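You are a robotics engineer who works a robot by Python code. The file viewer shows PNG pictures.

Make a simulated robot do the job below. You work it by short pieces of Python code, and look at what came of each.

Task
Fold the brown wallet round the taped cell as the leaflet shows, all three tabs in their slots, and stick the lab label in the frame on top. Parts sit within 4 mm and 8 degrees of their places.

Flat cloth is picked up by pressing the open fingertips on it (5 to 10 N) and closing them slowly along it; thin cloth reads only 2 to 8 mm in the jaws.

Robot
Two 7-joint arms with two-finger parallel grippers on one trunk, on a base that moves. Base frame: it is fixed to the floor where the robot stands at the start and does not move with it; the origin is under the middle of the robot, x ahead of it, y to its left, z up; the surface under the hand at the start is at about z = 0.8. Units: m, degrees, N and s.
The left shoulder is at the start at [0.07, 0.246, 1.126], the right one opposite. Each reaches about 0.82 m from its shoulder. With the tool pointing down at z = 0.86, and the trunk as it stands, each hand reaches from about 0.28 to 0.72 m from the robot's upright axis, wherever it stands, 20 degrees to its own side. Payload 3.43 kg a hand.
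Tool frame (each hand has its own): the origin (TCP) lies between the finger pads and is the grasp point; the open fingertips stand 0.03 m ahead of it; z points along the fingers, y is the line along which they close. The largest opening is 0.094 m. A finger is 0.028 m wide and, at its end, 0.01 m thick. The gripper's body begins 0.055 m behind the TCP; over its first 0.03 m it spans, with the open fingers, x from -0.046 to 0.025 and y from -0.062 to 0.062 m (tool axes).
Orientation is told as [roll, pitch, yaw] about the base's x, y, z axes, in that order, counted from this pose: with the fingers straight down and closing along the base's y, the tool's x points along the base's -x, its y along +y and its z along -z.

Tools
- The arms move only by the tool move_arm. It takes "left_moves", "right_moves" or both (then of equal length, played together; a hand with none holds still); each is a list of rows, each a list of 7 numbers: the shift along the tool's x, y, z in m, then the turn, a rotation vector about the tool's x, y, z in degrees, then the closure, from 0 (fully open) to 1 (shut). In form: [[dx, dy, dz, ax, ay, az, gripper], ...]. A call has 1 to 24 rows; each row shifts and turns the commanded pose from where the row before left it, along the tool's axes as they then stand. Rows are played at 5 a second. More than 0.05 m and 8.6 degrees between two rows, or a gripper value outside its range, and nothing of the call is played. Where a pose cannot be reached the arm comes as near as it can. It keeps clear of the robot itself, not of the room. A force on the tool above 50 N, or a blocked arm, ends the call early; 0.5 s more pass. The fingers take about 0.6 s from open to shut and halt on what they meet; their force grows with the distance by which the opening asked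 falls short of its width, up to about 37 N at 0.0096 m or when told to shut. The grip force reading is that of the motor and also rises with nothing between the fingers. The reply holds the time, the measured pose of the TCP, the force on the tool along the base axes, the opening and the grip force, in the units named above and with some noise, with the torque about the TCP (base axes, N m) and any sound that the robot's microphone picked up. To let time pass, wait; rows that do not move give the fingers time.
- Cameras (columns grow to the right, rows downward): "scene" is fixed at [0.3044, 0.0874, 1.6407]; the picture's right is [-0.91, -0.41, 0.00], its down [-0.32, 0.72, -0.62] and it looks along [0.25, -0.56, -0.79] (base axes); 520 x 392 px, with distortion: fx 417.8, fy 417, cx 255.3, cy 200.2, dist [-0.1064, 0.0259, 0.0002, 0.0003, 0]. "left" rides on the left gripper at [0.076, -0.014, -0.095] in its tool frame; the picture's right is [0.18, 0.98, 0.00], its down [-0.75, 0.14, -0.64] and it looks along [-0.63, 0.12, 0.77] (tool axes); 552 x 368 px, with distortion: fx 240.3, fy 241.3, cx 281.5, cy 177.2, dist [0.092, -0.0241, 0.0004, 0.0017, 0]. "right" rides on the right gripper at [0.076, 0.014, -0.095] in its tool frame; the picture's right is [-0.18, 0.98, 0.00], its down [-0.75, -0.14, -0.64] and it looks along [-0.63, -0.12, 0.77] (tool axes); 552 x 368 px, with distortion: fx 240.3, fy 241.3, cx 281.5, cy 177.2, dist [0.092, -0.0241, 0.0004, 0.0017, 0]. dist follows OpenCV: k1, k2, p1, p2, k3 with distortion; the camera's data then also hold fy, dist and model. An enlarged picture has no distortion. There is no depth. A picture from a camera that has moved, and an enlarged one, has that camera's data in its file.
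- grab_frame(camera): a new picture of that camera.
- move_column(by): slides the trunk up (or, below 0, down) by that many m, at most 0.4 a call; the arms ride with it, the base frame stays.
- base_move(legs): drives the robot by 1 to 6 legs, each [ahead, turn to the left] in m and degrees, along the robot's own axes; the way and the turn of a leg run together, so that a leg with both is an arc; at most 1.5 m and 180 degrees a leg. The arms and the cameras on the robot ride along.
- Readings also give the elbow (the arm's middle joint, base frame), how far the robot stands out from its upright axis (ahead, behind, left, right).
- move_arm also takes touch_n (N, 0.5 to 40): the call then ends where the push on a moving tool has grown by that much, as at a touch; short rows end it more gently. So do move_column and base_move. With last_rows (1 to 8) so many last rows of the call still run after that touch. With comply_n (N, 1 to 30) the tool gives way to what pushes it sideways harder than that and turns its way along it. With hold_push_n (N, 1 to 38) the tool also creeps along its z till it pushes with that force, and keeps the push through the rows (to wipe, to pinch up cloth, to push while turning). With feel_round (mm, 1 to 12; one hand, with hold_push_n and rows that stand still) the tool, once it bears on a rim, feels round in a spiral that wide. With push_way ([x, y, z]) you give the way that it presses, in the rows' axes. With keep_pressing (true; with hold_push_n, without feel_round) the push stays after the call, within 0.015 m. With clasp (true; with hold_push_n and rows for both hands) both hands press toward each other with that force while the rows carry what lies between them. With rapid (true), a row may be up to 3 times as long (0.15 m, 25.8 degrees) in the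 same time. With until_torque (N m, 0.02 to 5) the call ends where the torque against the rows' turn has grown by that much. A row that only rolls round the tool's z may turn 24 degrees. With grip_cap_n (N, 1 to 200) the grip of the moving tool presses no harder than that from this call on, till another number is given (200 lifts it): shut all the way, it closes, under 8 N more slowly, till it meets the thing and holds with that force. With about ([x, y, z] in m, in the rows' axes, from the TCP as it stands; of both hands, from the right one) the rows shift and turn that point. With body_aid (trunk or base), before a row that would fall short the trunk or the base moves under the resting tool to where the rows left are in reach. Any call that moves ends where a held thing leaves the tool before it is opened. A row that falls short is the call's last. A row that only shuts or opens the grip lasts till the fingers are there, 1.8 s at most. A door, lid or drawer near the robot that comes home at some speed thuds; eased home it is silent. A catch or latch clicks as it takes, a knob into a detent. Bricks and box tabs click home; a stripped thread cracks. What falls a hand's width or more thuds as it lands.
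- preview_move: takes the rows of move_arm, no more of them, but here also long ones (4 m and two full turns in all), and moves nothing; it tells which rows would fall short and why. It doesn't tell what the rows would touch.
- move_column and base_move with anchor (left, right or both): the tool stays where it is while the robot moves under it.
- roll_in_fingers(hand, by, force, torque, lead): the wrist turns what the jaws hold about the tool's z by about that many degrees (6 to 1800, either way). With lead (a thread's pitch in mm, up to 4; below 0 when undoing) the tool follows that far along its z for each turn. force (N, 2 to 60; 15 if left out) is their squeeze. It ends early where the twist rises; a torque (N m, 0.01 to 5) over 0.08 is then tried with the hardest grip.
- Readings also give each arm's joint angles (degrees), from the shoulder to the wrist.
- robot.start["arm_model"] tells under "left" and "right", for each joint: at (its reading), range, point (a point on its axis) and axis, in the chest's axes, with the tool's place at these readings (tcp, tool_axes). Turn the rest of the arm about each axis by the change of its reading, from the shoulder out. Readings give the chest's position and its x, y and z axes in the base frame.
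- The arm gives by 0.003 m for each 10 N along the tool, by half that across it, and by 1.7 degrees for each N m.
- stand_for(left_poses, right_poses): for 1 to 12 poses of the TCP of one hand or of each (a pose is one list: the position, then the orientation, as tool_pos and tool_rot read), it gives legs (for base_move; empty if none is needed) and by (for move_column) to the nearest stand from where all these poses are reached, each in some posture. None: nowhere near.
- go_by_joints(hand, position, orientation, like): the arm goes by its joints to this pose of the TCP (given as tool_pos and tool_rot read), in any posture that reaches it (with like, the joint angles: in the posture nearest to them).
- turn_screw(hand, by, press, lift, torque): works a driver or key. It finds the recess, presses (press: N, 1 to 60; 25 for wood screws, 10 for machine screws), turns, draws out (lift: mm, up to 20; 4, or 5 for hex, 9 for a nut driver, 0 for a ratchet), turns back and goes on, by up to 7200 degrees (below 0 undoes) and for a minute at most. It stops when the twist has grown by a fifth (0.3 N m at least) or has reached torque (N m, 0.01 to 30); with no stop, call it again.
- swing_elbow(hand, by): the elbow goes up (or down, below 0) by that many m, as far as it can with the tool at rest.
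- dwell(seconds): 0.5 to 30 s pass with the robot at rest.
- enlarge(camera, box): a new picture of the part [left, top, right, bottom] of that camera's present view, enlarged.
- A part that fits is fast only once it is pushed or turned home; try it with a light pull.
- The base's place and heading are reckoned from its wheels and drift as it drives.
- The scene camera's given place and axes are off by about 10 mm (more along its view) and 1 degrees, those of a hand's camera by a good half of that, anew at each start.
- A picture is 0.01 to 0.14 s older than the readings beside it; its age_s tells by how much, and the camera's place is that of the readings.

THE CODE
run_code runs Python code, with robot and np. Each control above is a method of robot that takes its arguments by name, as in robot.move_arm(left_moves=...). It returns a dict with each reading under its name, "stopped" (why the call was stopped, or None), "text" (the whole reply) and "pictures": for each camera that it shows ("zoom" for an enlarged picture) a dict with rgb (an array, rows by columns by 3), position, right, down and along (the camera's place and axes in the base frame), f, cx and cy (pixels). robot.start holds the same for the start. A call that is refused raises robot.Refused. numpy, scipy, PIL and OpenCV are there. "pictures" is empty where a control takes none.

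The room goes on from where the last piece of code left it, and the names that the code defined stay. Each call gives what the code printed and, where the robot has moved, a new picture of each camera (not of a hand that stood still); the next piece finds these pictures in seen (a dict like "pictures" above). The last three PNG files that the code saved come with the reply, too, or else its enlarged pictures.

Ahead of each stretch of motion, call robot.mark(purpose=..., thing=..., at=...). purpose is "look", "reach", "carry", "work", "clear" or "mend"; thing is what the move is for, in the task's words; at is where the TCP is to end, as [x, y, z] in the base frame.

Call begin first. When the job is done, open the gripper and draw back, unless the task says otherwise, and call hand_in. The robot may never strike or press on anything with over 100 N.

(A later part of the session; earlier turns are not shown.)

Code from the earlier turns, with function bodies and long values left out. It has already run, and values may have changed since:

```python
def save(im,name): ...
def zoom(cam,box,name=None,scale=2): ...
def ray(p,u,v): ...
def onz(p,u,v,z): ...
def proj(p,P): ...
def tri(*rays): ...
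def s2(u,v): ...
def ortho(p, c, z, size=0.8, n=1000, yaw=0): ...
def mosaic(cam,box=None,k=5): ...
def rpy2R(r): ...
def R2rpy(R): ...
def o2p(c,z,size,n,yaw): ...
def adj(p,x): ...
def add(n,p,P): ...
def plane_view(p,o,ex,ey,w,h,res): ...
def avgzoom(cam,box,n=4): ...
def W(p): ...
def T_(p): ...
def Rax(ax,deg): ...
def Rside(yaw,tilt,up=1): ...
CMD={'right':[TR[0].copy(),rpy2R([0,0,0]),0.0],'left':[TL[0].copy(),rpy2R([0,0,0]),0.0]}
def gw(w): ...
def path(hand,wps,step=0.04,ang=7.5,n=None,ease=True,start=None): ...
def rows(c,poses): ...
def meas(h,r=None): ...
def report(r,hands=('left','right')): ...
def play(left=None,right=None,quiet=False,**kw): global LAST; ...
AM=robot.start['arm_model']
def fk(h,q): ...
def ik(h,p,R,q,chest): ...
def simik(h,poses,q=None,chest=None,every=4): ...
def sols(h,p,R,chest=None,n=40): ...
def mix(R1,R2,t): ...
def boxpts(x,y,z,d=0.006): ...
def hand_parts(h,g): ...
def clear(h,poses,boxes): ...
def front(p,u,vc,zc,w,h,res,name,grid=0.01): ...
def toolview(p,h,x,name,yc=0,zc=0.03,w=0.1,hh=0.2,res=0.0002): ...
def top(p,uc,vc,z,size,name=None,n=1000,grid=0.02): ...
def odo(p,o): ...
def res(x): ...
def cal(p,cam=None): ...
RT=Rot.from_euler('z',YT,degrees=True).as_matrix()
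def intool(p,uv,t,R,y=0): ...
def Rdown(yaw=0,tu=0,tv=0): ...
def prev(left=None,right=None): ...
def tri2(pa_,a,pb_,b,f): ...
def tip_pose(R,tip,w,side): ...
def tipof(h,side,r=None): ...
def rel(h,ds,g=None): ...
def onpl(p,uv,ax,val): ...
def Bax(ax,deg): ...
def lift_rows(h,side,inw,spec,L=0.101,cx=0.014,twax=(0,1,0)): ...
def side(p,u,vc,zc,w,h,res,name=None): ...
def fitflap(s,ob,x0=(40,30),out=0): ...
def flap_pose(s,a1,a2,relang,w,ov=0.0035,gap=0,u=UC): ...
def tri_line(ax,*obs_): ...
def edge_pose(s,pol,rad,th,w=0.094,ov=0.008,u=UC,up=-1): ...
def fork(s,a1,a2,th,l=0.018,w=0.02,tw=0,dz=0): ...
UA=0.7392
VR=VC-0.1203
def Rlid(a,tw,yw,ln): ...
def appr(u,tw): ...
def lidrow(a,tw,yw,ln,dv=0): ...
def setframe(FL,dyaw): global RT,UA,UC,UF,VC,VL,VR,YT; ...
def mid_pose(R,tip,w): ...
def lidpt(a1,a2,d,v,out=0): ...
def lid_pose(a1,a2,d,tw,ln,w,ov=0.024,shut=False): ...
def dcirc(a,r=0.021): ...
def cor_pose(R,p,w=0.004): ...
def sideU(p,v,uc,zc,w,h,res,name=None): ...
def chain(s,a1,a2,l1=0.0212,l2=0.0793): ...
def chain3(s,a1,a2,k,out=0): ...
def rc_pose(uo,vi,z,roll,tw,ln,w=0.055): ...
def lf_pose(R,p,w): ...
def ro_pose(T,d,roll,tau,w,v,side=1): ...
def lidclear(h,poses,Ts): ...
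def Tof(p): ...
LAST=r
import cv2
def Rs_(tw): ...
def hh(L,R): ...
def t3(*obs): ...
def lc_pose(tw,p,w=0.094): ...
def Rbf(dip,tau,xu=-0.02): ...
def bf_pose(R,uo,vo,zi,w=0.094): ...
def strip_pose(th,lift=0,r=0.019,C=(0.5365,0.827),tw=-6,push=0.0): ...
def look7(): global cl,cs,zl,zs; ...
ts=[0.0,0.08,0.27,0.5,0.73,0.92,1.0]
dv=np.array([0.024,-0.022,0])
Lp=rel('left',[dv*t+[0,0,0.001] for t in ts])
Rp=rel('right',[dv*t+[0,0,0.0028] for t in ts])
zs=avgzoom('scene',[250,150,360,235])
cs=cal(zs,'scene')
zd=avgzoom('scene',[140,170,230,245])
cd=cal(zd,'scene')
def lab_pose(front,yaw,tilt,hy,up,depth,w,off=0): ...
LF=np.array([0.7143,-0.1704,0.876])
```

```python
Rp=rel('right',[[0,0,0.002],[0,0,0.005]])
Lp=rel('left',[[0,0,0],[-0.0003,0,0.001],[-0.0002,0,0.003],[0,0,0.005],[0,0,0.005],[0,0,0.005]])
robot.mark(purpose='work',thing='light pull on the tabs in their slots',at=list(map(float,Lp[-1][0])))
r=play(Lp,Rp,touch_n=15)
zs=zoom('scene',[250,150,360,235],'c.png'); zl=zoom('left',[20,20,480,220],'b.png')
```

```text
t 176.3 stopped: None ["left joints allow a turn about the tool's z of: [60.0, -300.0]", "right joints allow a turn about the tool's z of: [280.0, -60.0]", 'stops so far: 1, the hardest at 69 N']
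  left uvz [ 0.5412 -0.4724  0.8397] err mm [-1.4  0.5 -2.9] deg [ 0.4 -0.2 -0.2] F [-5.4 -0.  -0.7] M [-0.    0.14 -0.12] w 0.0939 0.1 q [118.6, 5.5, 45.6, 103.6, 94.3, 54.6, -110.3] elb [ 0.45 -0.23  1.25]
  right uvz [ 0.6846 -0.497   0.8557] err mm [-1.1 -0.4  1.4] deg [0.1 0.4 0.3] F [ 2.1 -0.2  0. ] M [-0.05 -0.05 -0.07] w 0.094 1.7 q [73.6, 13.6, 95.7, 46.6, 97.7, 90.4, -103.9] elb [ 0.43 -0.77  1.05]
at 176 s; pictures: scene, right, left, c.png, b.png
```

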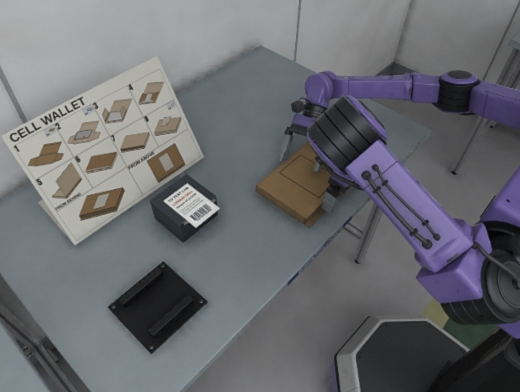

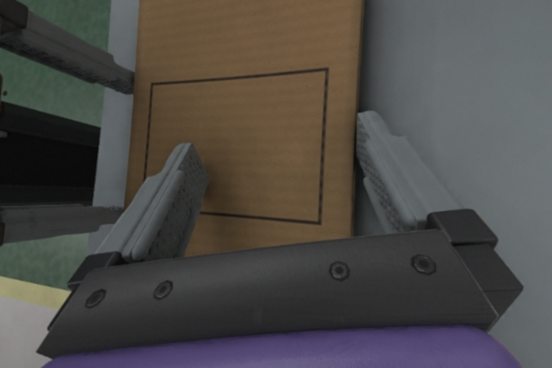

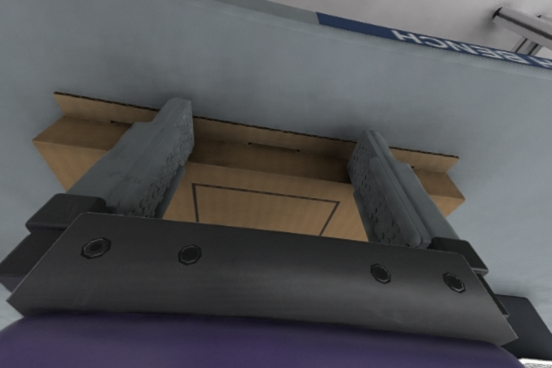

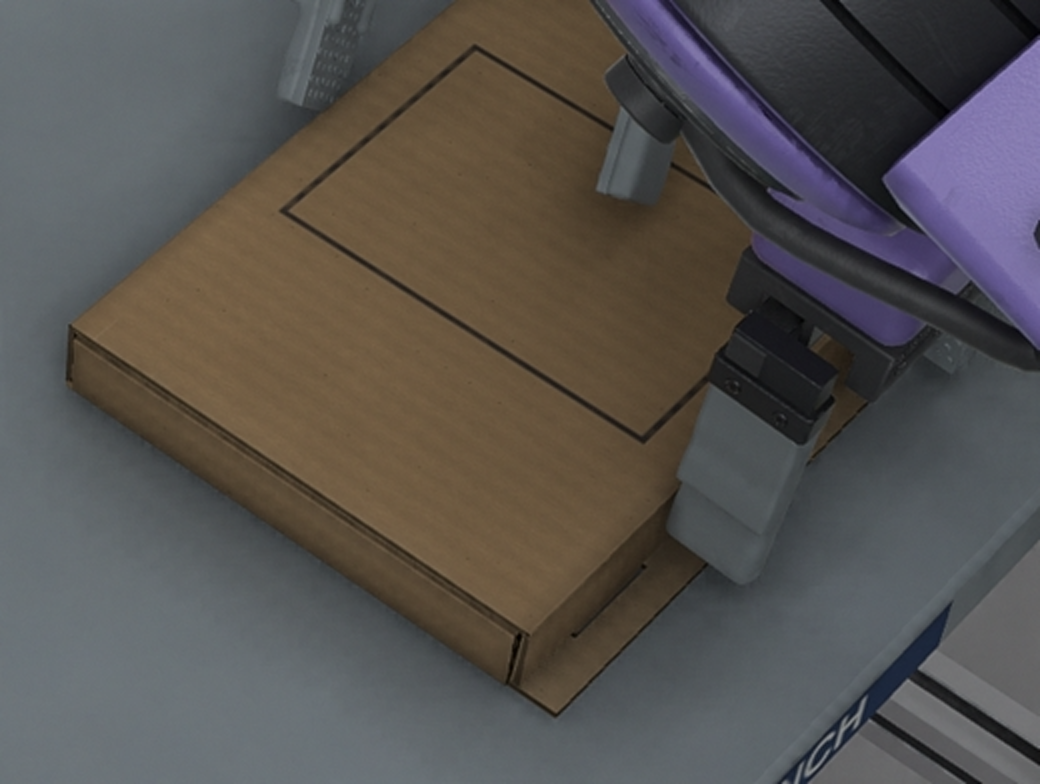

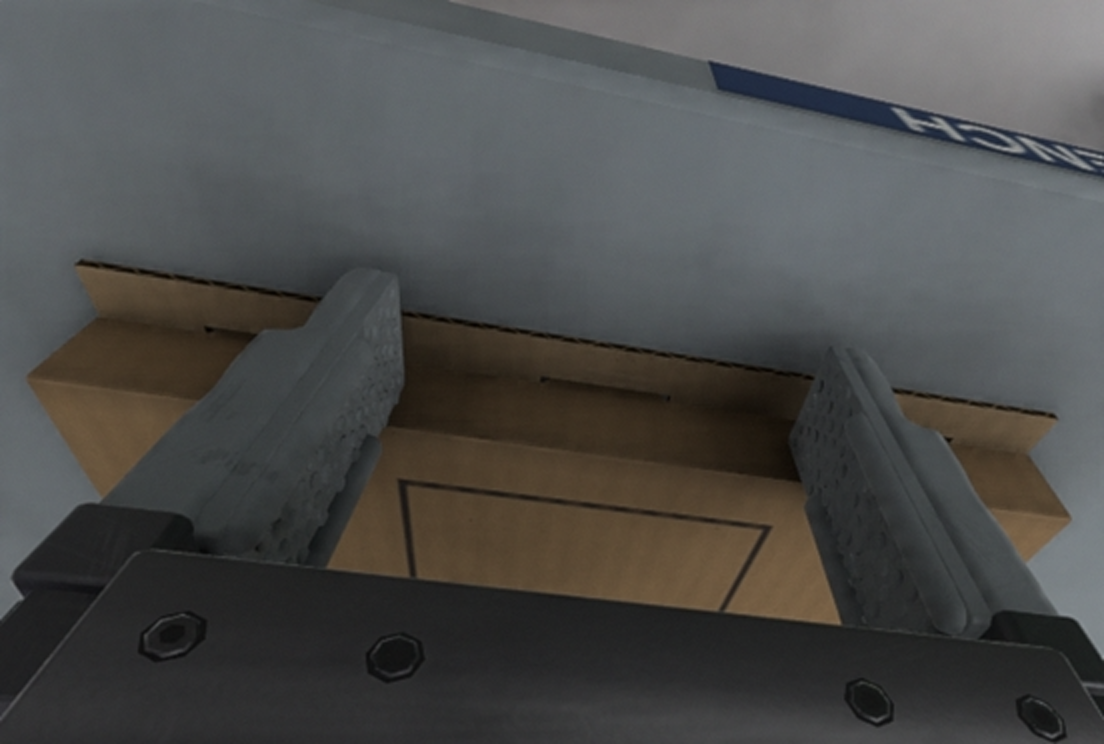

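```python
setframe([0.5478,-0.350,0.803],0); Rl0=Rside(90,87,-1)
for h in ('left','right'): print(h,T_(CMD[h][0]))
UPL=1; HY=-15
pre=lab_pose(LF,-1.3,0,HY,UPL,-0.012,0.026,0.006)
Lp=path('left',[rel('left',[[-0.008,0.0,0.008]])[0],[CMD['left'][0]+W([-0.012,0.015,0.045]),mix(CMD['left'][1],pre[1],.05),0.05],[W([0.585,-0.27,0.905]),mix(CMD['left'][1],pre[1],.7),pre[2]],lab_pose(LF+[0,0,0.004],-1.3,1,HY,UPL,-0.04,0.026,0.0),pre])
def Rp_(tau): return Bax([1,0,0],90-tau)@Rside(90,90,-1)
print(RT.T@Rp_(50))
Rp=path('right',[rel('right',[[0.003,-0.002,0.012]])[0],mid_pose(mix(CMD['right'][1],Rp_(50),.3),[0.678,-0.52,0.875],0.07),mid_pose(Rp_(50),[0.66,-0.645,0.875],0.0)],step=0.025)
BX={'wallet':([UF+0.012,VR,0.8],[UA+0.0015,VL,0.829]),'disp':([0.737,-0.233,0.8],[0.855,-0.11,0.876]),'fix':([0.56,-0.06,0.8],[0.78,0.13,0.825]),'bench':([0.48,-1,0.7],[1,0.5,0.8])}
clear('left',Lp[2:],BX); clear('right',Rp[3:],BX); hh(Lp,Rp); prev(Lp,Rp); simik('left',Lp); simik('right',Rp)
```

```text
frame -17.434377794647613 0.5477999999999998 0.6430999999999998 0.7237999999999998 -0.35 -0.4703 -0.5906
left [ 0.5426 -0.473   0.8426]
right [ 0.6856 -0.4966  0.8543]
[[ 1.     -0.      0.    ]
 [-0.     -0.766   0.6428]
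 [-0.     -0.6428 -0.766 ]]
{'wallet': (0.0297, 'f-', 6), 'disp': (0.0306, 'f-', 17), 'fix': (0.015, 'cam', 17), 'bench': (0.029, 'body', 17)}
{'wallet': (0.0167, 'f+', 0), 'disp': (0.2668, 'f+', 0), 'fix': (0.4366, 'f-', 0), 'bench': (0.0457, 'f+', 0)}
hands [0.069 0.08  0.083 0.092 0.107 0.125 0.146 0.17  0.194 0.217 0.244 0.274 0.307 0.342 0.375 0.403 0.431 0.449 0.457 0.46 ]
20 every row is in reach
3 [ 127.   12.   49.  118.   73.   68. -111.] 0.0 elb [ 0.43 -0.19  1.28] wr [ 0.47 -0.45  1.07]
7 [ 133.   11.   39.  131.   44.   74. -110.] 0.0 elb [ 0.41 -0.19  1.31] wr [ 0.43 -0.4   1.04]
11 [ 135.    7.   20.  139.    3.   85. -106.] 0.0 elb [ 0.41 -0.21  1.31] wr [ 0.41 -0.32  0.99]
15 [ 124.    4.   -7.  133.  -45.  108. -111.] 0.0 elb [ 0.44 -0.21  1.26] wr [ 0.42 -0.19  0.93]
19 [ 113.   16.  -13.  109.  -68.  111. -120.] 0.0 elb [ 0.46 -0.15  1.21] wr [ 0.49 -0.1   0.88]
3 [ 77.  23.  94.  59. 102.  86. -79.] 0.0 elb [ 0.42 -0.81  1.07] wr [ 0.72 -0.66  1.02]
7 [ 79.  34.  92.  70. 104.  80. -48.] 0.0 elb [ 0.4  -0.86  1.08] wr [ 0.69 -0.71  1.03]
11 [ 81.  44.  89.  77. 104.  77. -20.] 0.0 elb [ 0.37 -0.9   1.09] wr [ 0.67 -0.76  1.04]
14 [ 83.  49.  87.  80. 103.  77.  -5.] 0.0 elb [ 0.36 -0.92  1.1 ] wr [ 0.66 -0.79  1.04]
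at 176 s; pictures: scene
```

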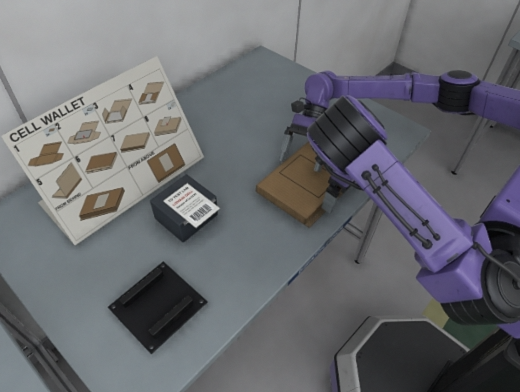

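```python
def Rp_(tau):
    s,c=np.sin(np.radians(tau)),np.cos(np.radians(tau)); return RT@np.array([[0,s,c],[1,0,0],[0,c,-s]]).T
Rp=path('right',[rel('right',[[0.003,-0.002,0.012]])[0],mid_pose(mix(CMD['right'][1],Rp_(50),.3),[0.678,-0.52,0.875],0.07),mid_pose(Rp_(50),[0.66,-0.645,0.875],0.0)],step=0.025)
clear('right',Rp[3:],BX)
if prev(Lp,Rp):
    robot.mark(purpose='reach',thing='lab label',at=list(map(float,lab_pose(LF,-1.3,0,HY,UPL,0.015,0.026)[0])))
    r=play(Lp,Rp)
    zs=zoom('scene',[245,130,375,235],'a.png'); zl=zoom('left',[160,40,400,220],'b.png'); zr=zoom('right',[100,0,440,150],'c.png')
```

```text
{'wallet': (0.0322, 'f+', 0), 'disp': (0.28, 'f+', 0), 'fix': (0.4557, 'f+', 0), 'bench': (0.0612, 'f+', 0)}
20 every row is in reach
t 180.9 stopped: None ["left joints allow a turn about the tool's z of: [80.0, -300.0]", "right joints allow a turn about the tool's z of: [270.0, -70.0]", 'stops so far: 1, the hardest at 69 N']
  left uvz [ 0.6714 -0.1544  0.8781] err mm [-2.2  1.3  2.1] deg [ 0.3 -0.6  0.2] F [0.5 0.9 0. ] M [-0.02  0.02  0.  ] w 0.0253 0.1 q [105.7, -4.5, -25.0, 109.5, -56.7, 123.1, -109.3] elb [ 0.47 -0.24  1.18]
  right uvz [ 0.6613 -0.6631  0.8986] err mm [1.3 1.1 0.6] deg [0.2 0.5 0.4] F [0.1 0.1 0.3] M [ 0.03 -0.    0.02] w 0.0001 27.9 q [75.3, 47.6, 97.8, 79.1, 95.4, 82.0, -94.8] elb [ 0.36 -0.91  1.08]
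at 181 s; pictures: scene, right, left, a.png, b.png, c.png
```

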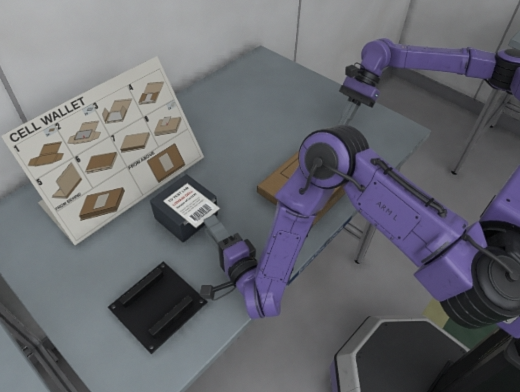

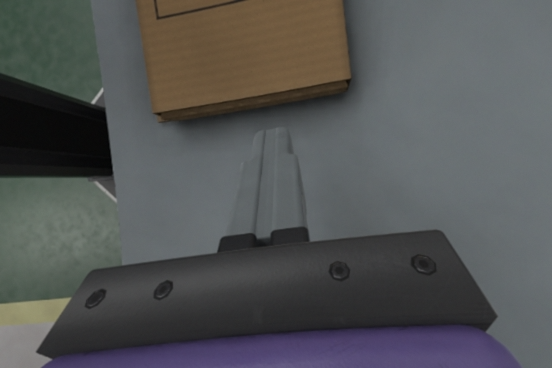

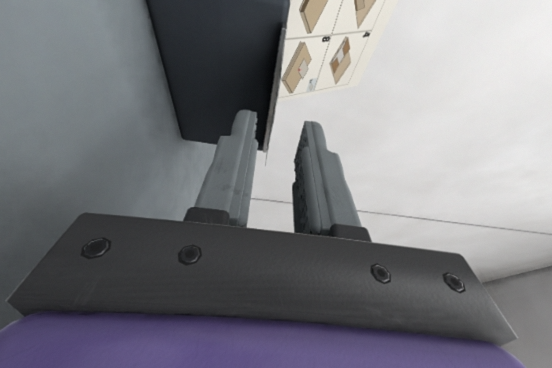

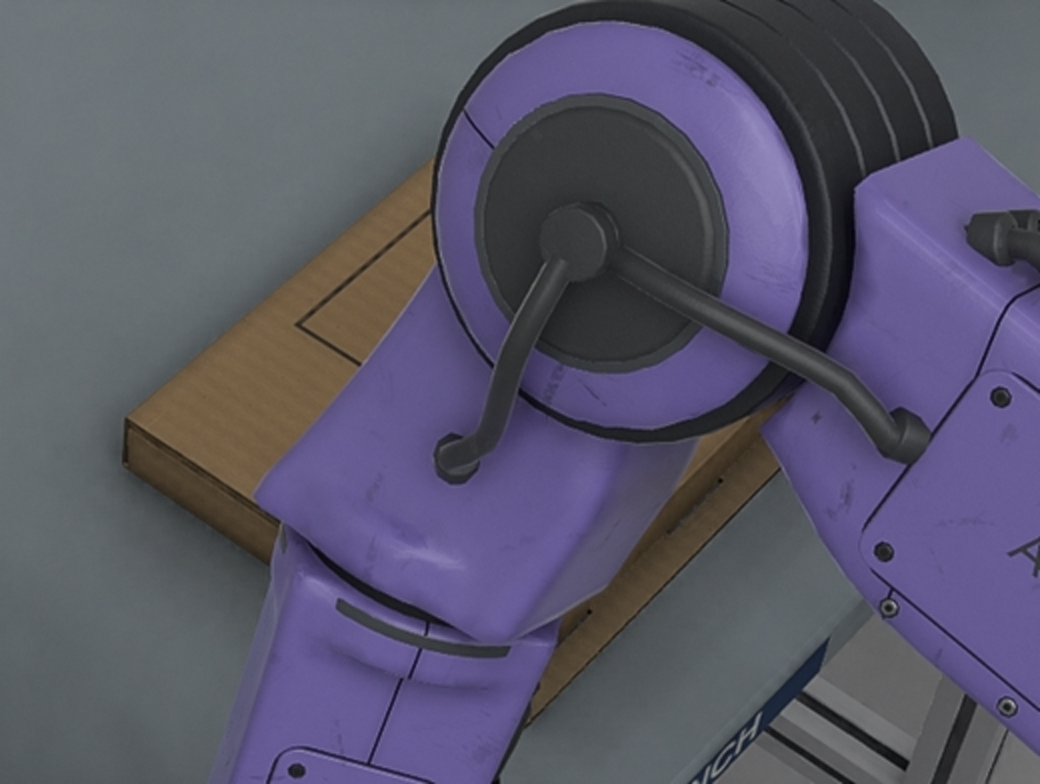

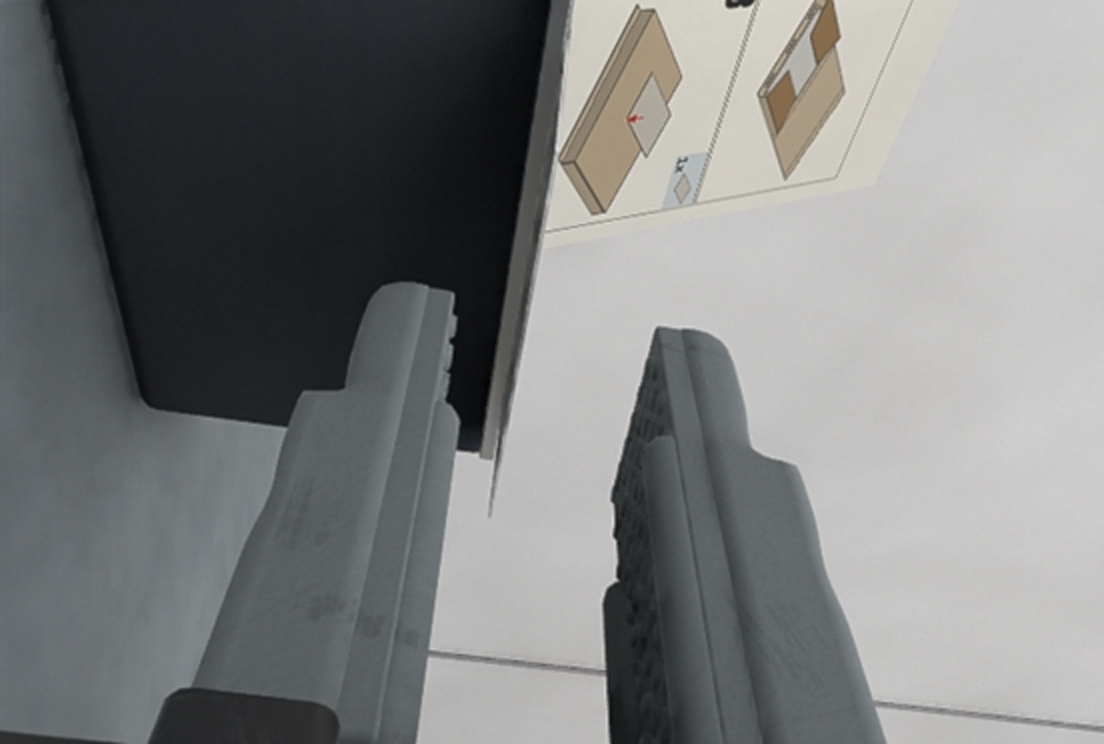

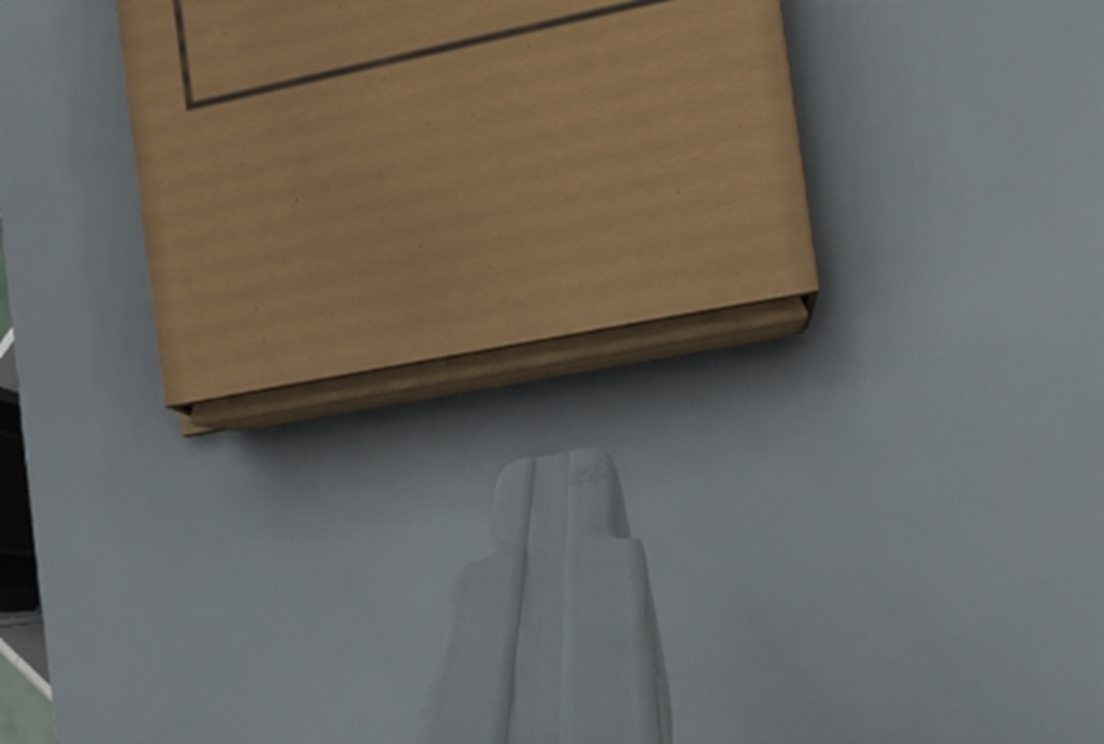

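```python
cl=cal(zl,'left')
print('label corner br',onpl(cl,s2(490,516),1,-0.2087), 'label edge',onpl(cl,s2(545,240),0,0.7147),onpl(cl,s2(572,10),0,0.715))
t,R=meas('left'); 
for s,uv in ((-1,(452,293)),(1,(657,327))):
    P=T_(t+R@[0.014,s*0.0253/2,0.03]); print(P,onpl(cl,s2(*uv),0,P[0]))
z1=avgzoom('right',[145,95,205,135]); c1=cal(z1,'right'); save(cv2.resize(z1['rgb'],None,fx=2,fy=2,interpolation=cv2.INTER_CUBIC),'a.png')
z2=avgzoom('right',[310,65,370,105]); c2=cal(z2,'right'); save(cv2.resize(z2['rgb'],None,fx=2,fy=2,interpolation=cv2.INTER_CUBIC),'b.png')
print(T_(c1['position']))
```

```text
label corner br [ 0.7119 -0.2087  0.8772] label edge [ 0.7147 -0.1488  0.8778] [ 0.715  -0.1183  0.876 ]
[ 0.7043 -0.1492  0.8658] [ 0.7043 -0.1511  0.8665]
[ 0.704  -0.1494  0.8911] [ 0.704  -0.1512  0.8936]
[ 0.6807 -0.6642  1.018 ]
at 181 s; pictures: a.png, b.png
```

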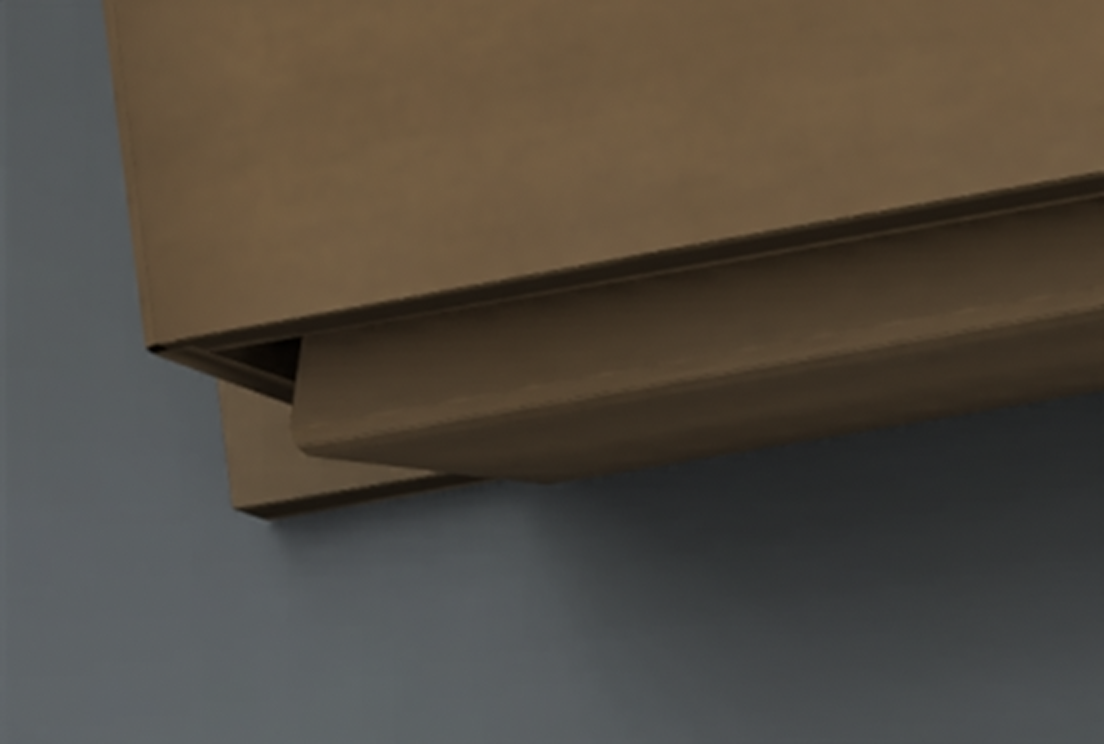

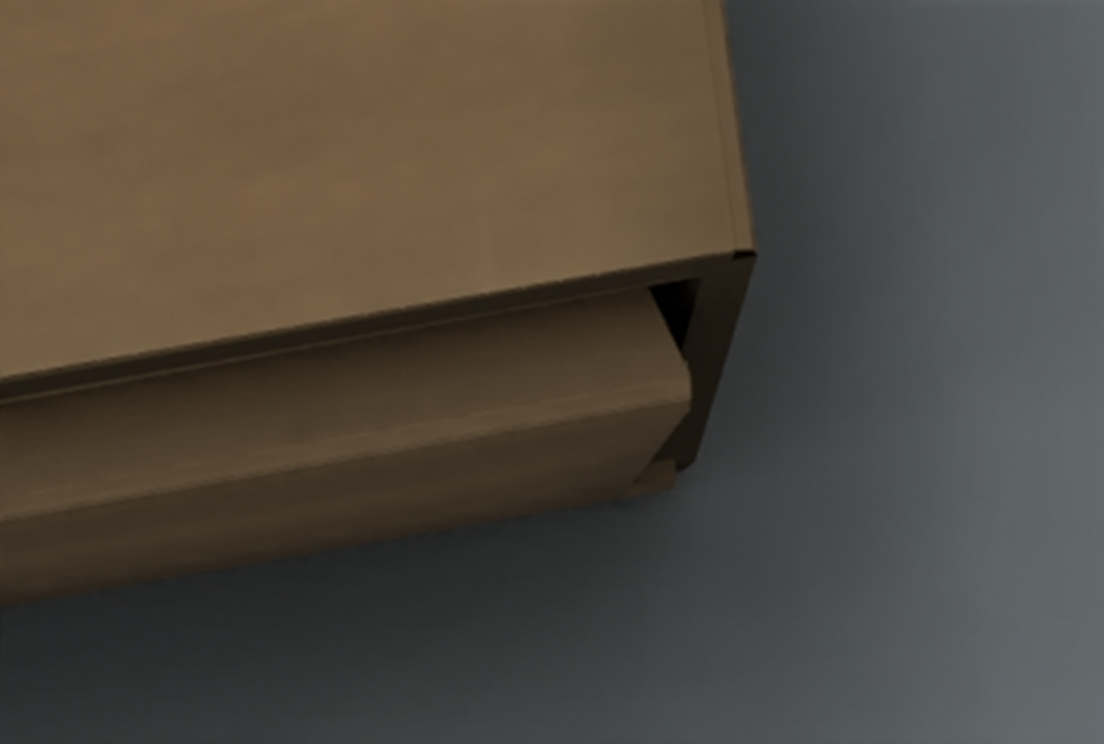

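```python
print('base FR',onpl(c1,s2(234,507),2,0.803),'lid FR',onpl(c1,s2(150,345),2,0.8285))
print('wall top front',onpl(c1,s2(305,452),2,0.8215),'bot',onpl(c1,s2(535,483),2,0.8012))
print('lid BR',onpl(c2,s2(750,251),2,0.8285),'base BR',onpl(c2,s2(690,462),2,0.8025))
print('wall top back',onpl(c2,s2(690,402),2,0.8215),'bot',onpl(c2,s2(624,498),2,0.8012))
zs=avgzoom('scene',[250,165,300,205]); cs=cal(zs,'scene'); sideU(cs,VL-0.0015,0.69,0.82,0.1,0.06,0.0001,'a.png')
```

```text
base FR [ 0.5439 -0.5941  0.803 ] lid FR [ 0.5571 -0.5945  0.8285]
wall top front [ 0.5596 -0.5982  0.8215] bot [ 0.5593 -0.595   0.8012]
lid BR [ 0.7186 -0.5955  0.8285] base BR [ 0.7198 -0.5953  0.8025]
wall top back [ 0.7167 -0.5988  0.8215] bot [ 0.7169 -0.596   0.8012]
at 181 s; pictures: a.png
```

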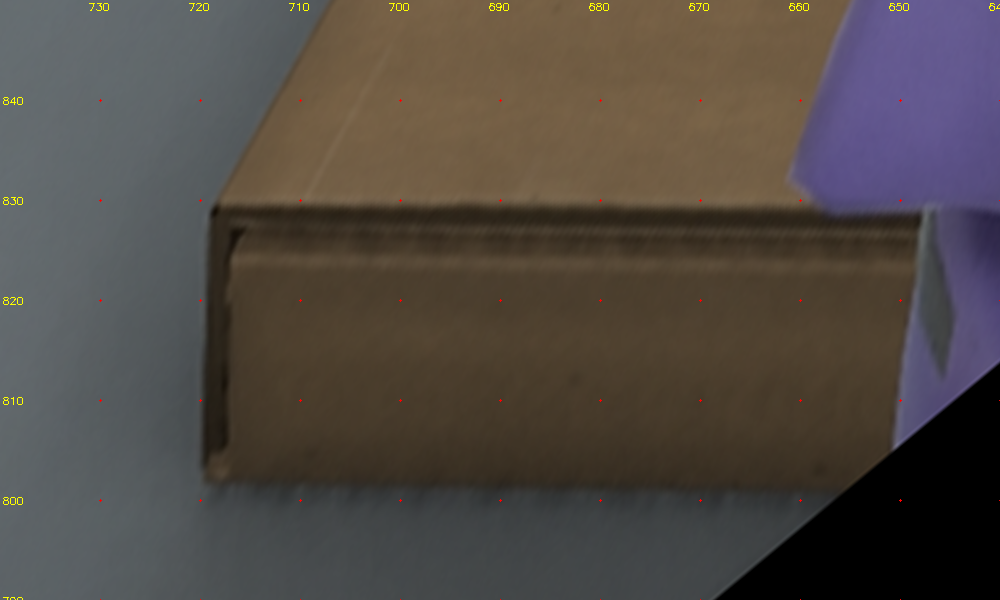

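```python
cr=cal(zr,'right'); t,R=meas('right'); P=T_(t+R@[0.014,0,0.03]); print(P,onpl(cr,s2(552,454),2,P[2]))
def uc_pose(tau,p): R=Rp_(tau); return [W(p)-R@np.array([0.014,0,0.03]),R,1.0]
Rp=path('right',[uc_pose(56,[0.642,-0.616,0.832]),uc_pose(58,[0.638,-0.602,0.819])],step=0.015)
Rp+=[Rp[-1]]
if prev(None,Rp):
    robot.mark(purpose='mend',thing='right side wall of the wallet',at=list(map(float,uc_pose(58,[0.638,-0.590,0.819])[0])))
    r=play(None,Rp)
    zr=zoom('right',[130,60,420,200],'c.png'); cr=cal(zr,'right')
    t,R=meas('right'); P=T_(t+R@[0.014,0,0.03]); print(P)
```

```text
[ 0.6609 -0.6331  0.8847] [ 0.6613 -0.6347  0.8847]
8 every row is in reach
t 182.9 stopped: None ["right joints allow a turn about the tool's z of: [250.0, -80.0]", 'stops so far: 1, the hardest at 69 N']
  right uvz [ 0.638  -0.6303  0.8363] err mm [-0.  -0.5 -0.7] deg [0.3 0.3 0.4] F [-1.4  0.3  0.3] M [ 0.01  0.   -0.03] w 0.0001 27.9 q [73.0, 45.3, 92.7, 85.2, 87.4, 73.5, -83.4] elb [ 0.36 -0.91  1.06]
[ 0.6376 -0.6025  0.8184]
at 183 s; pictures: scene, right, c.png
```

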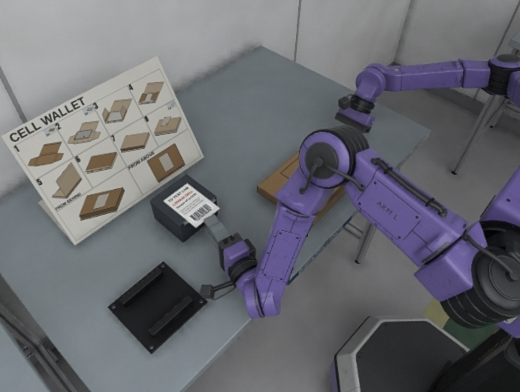

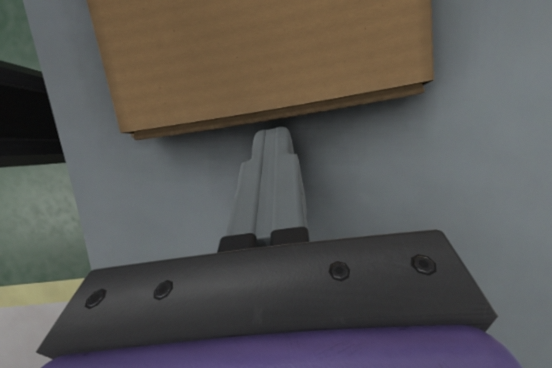

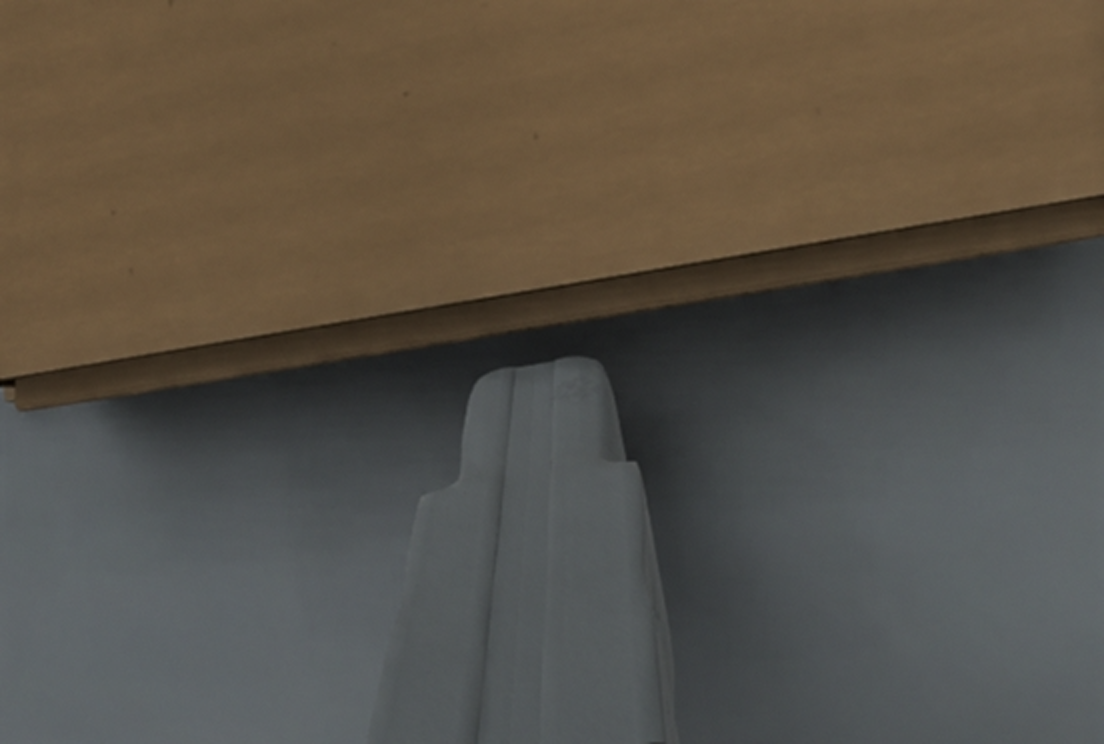

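```python
print(T_(cr['position'])); print('tip',onpl(cr,s2(535,364),2,0.8184),'wall',onpl(cr,s2(530,329),2,0.8215),'lid',onpl(cr,s2(524,291),2,0.8285))
```

```text
[ 0.6563 -0.6132  0.9566]
tip [ 0.6371 -0.6018  0.8184] wall [ 0.6376 -0.5972  0.8215] lid [ 0.6385 -0.593   0.8285]
at 183 s; pictures: none, as the robot has not moved
```

```python
Rp=rel('right',[[0,y,0] for y in (0.003,0.006,0.009,0.0115,0.013,0.013,0.013)])
r=play(None,Rp,touch_n=8)
zr=zoom('right',[100,60,450,200],'c.png'); cr=cal(zr,'right')
zs=zoom('scene',[245,130,375,235],'a.png')
```

```text
t 184.4 stopped: None ["right joints allow a turn about the tool's z of: [250.0, -90.0]", 'stops so far: 1, the hardest at 69 N']
  right uvz [ 0.6387 -0.6195  0.837 ] err mm [ 0.7 -2.7 -0. ] deg [0.3 0.3 0.4] F [ 0.6 -0.8  0.4] M [-0.03  0.01 -0.03] w 0.0001 27.8 q [73.2, 44.0, 92.5, 85.3, 86.9, 73.0, -81.6] elb [ 0.37 -0.9   1.06]
at 185 s; pictures: scene, right, c.png, a.png
```

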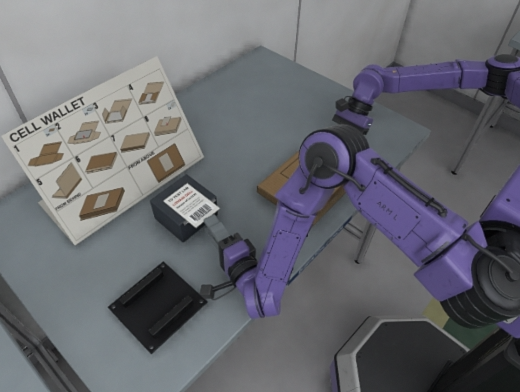

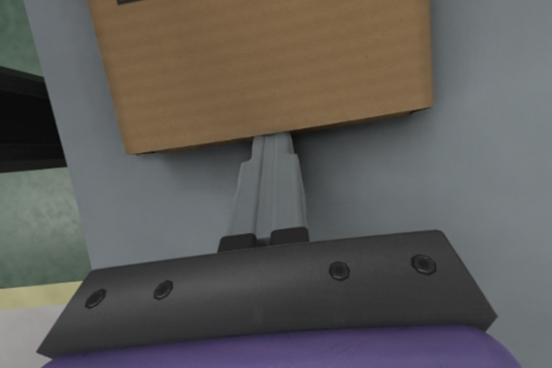

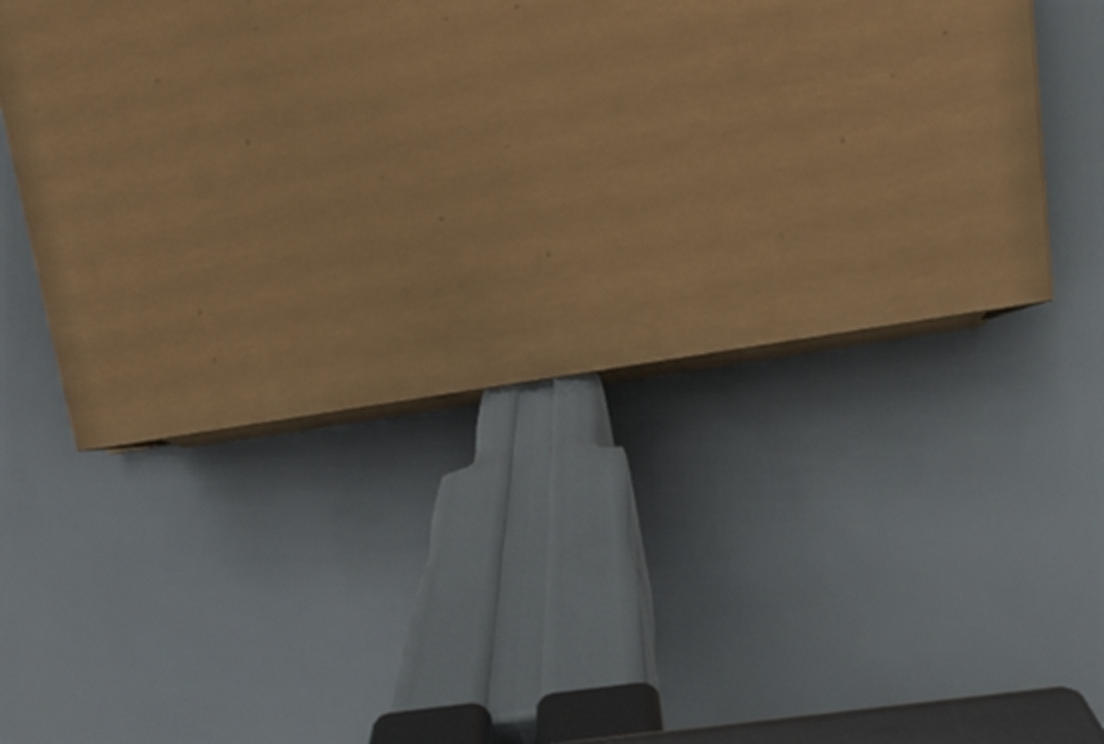

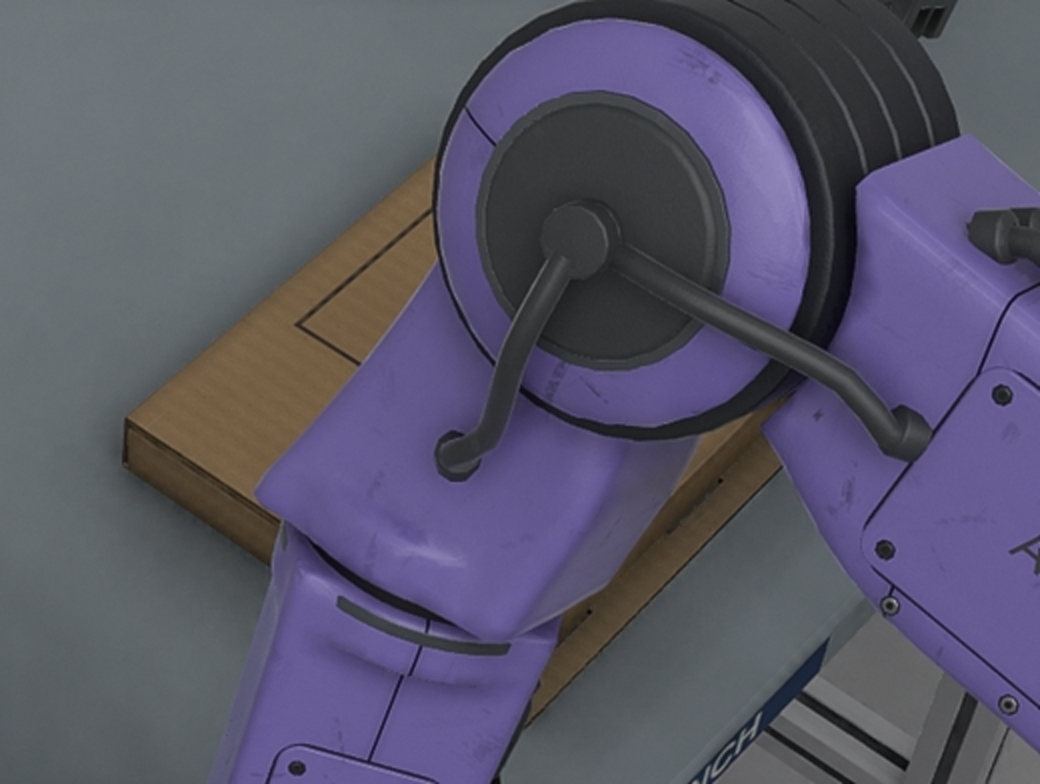

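```python
Rp=rel('right',[[0,0.0015,-0.0005],[0,0.0025,-0.0007],[0,0.0025,-0.0007],[0,0.0025,-0.0007],[0,0.0025,-0.0007],[0,-0.002,0],[0,-0.009,0.001],[0,-0.02,0.008],[0,-0.03,0.022],[0,-0.033,0.034]])
r=play(None,Rp)
zr=avgzoom('right',[120,60,420,200]); cr=cal(zr,'right'); save(cv2.resize(zr['rgb'],None,fx=2,fy=2,interpolation=cv2.INTER_CUBIC),'c.png')
def zat(cam,P,hw,name):
    p=cal(robot.grab_frame(camera=cam)['pictures'][cam],cam); u,v=np.ravel(proj(p,W(P)))[:2]
    z=avgzoom(cam,[int(u-hw),int(v-hw*2/3),int(u+hw),int(v+hw*2/3)]); save(cv2.resize(z['rgb'],None,fx=2,fy=2,interpolation=cv2.INTER_CUBIC),name); return cal(z,cam)
c1=zat('right',[0.565,-0.594,0.815],30,'a.png'); c2=zat('right',[0.712,-0.594,0.815],30,'b.png')
```

```text
t 187.0 stopped: None ["right joints allow a turn about the tool's z of: [260.0, -80.0]", 'stops so far: 1, the hardest at 69 N']
  right uvz [ 0.6391 -0.6498  0.8708] err mm [ 1.1  0.  -0.2] deg [-0.1  0.6  0.3] F [ 1.1 -0.8 -0.1] M [-0.02 -0.02  0.02] w 0.0001 27.8 q [76.0, 48.3, 94.2, 86.7, 87.3, 79.0, -85.0] elb [ 0.35 -0.92  1.07]
at 187 s; pictures: scene, right, c.png, a.png, b.png
```

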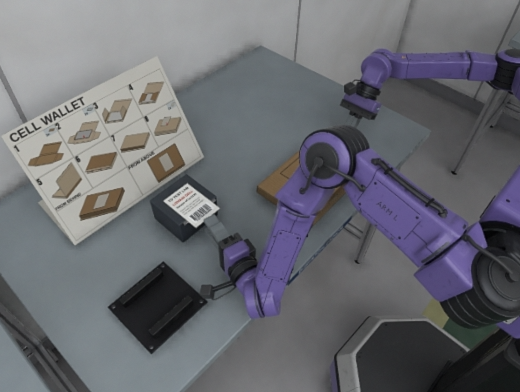

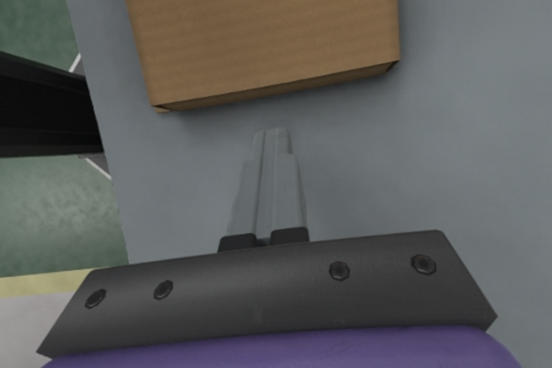

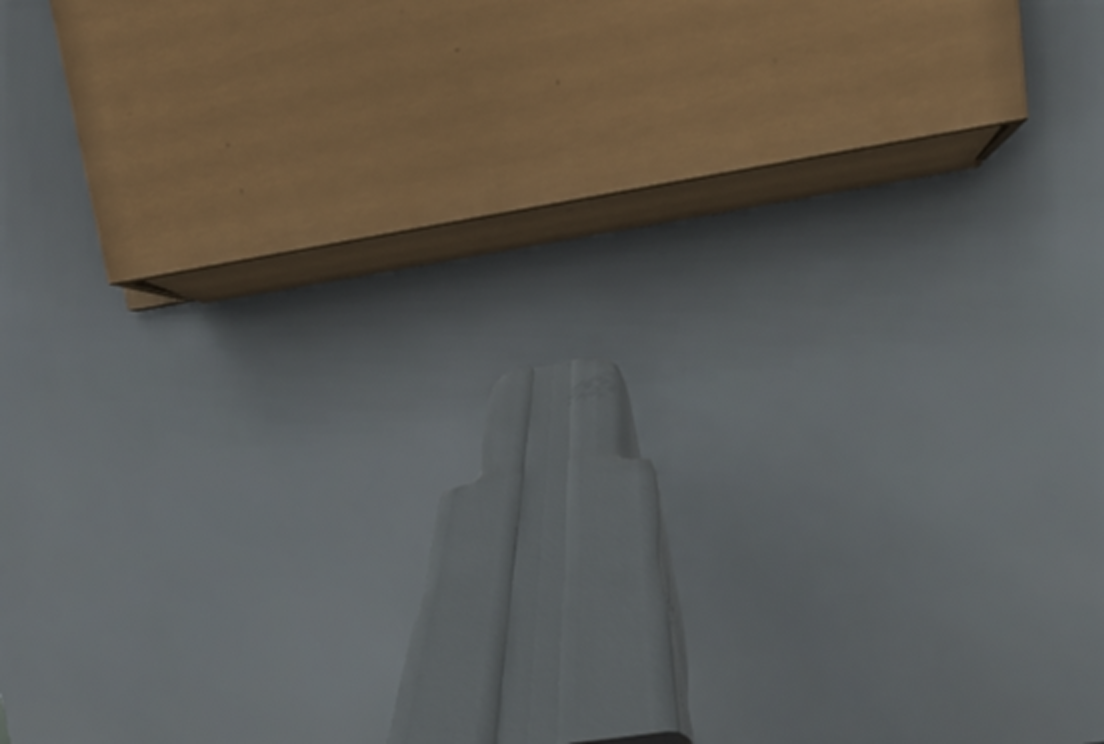

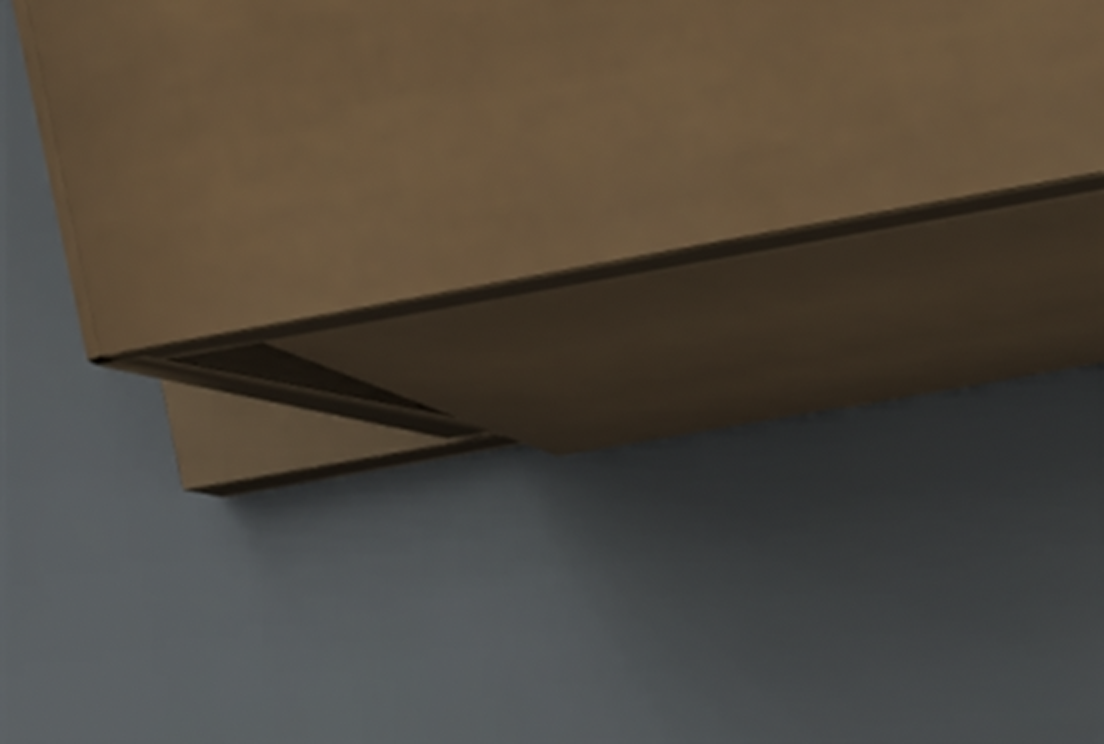

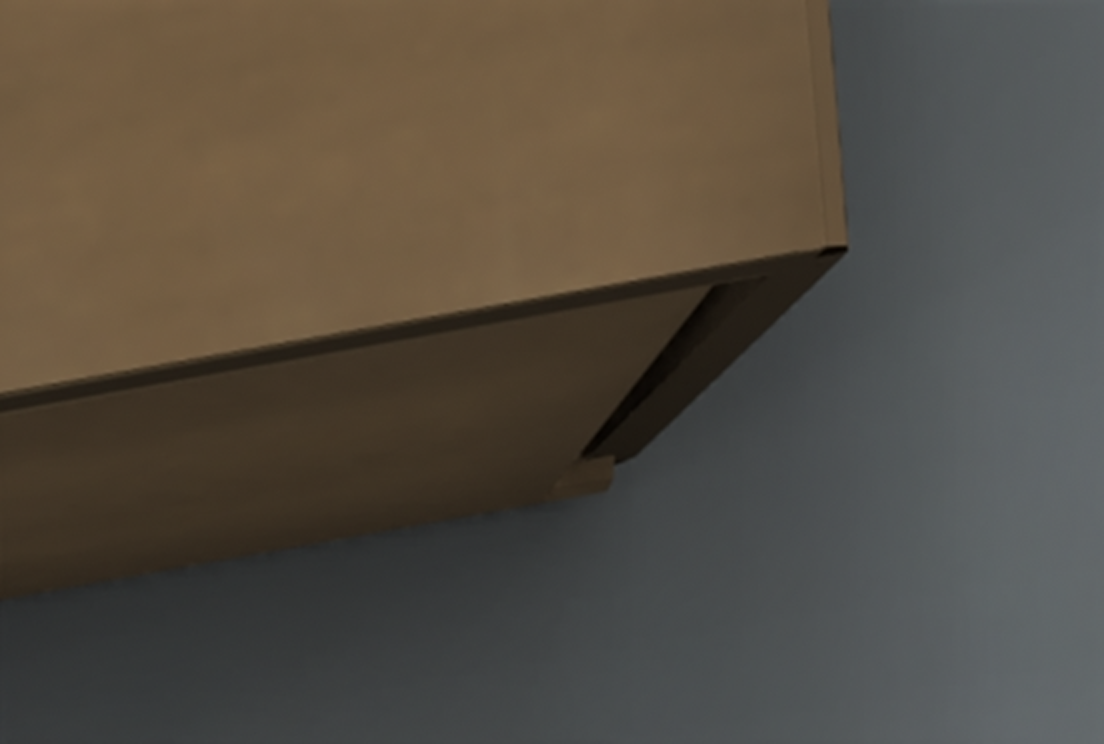

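```python
print(T_(c1['position']))
b=onpl(c1,s2(550,454),2,0.8015); t=onpl(c1,s2(262,345),0,b[0]); print('front',b,t,np.degrees(np.arctan2(t[1]-b[1],t[2]-b[2])))
b2=onpl(c2,s2(549,499),2,0.8015); t2=onpl(c2,s2(716,286),0,b2[0]); print('back',b2,t2,np.degrees(np.arctan2(t2[1]-b2[1],t2[2]-b2[2])))
print('lid',onpl(c1,s2(92,357),2,0.8285),onpl(c2,s2(845,245),2,0.8285),'base',onpl(c1,s2(186,489),2,0.803))
# direction from vanishing point of both edges
def pln(c,a,b): return np.cross(ray(c,*s2(*a))[1],ray(c,*s2(*b))[1])
d=T_(np.cross(pln(c1,(550,454),(262,345)),pln(c2,(549,499),(716,286)))); d/=np.linalg.norm(d)*np.sign(d[2]); print(d,np.degrees(np.arctan2(d[1],d[2])))
d=T_(np.cross(pln(c1,(448,437),(95,364)),pln(c2,(636,455),(848,250)))); d/=np.linalg.norm(d)*np.sign(d[2]); print('ref',d,np.degrees(np.arctan2(d[1],d[2])))
```

```text
[ 0.6571 -0.633   0.9908]
front [ 0.5574 -0.5937  0.8015] [ 0.5574 -0.5919  0.8217] 4.955071081666771
back [ 0.715  -0.5949  0.8015] [ 0.715  -0.593   0.8211] 5.507881335644647
lid [ 0.5548 -0.5929  0.8285] [ 0.7165 -0.5943  0.8285] base [ 0.5417 -0.5927  0.803 ]
[-0.0063  0.0899  0.9959] 5.156902159197726
ref [-0.0325  0.0026  0.9995] 0.15105385532904125
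at 187 s; pictures: none, as the robot has not moved
```

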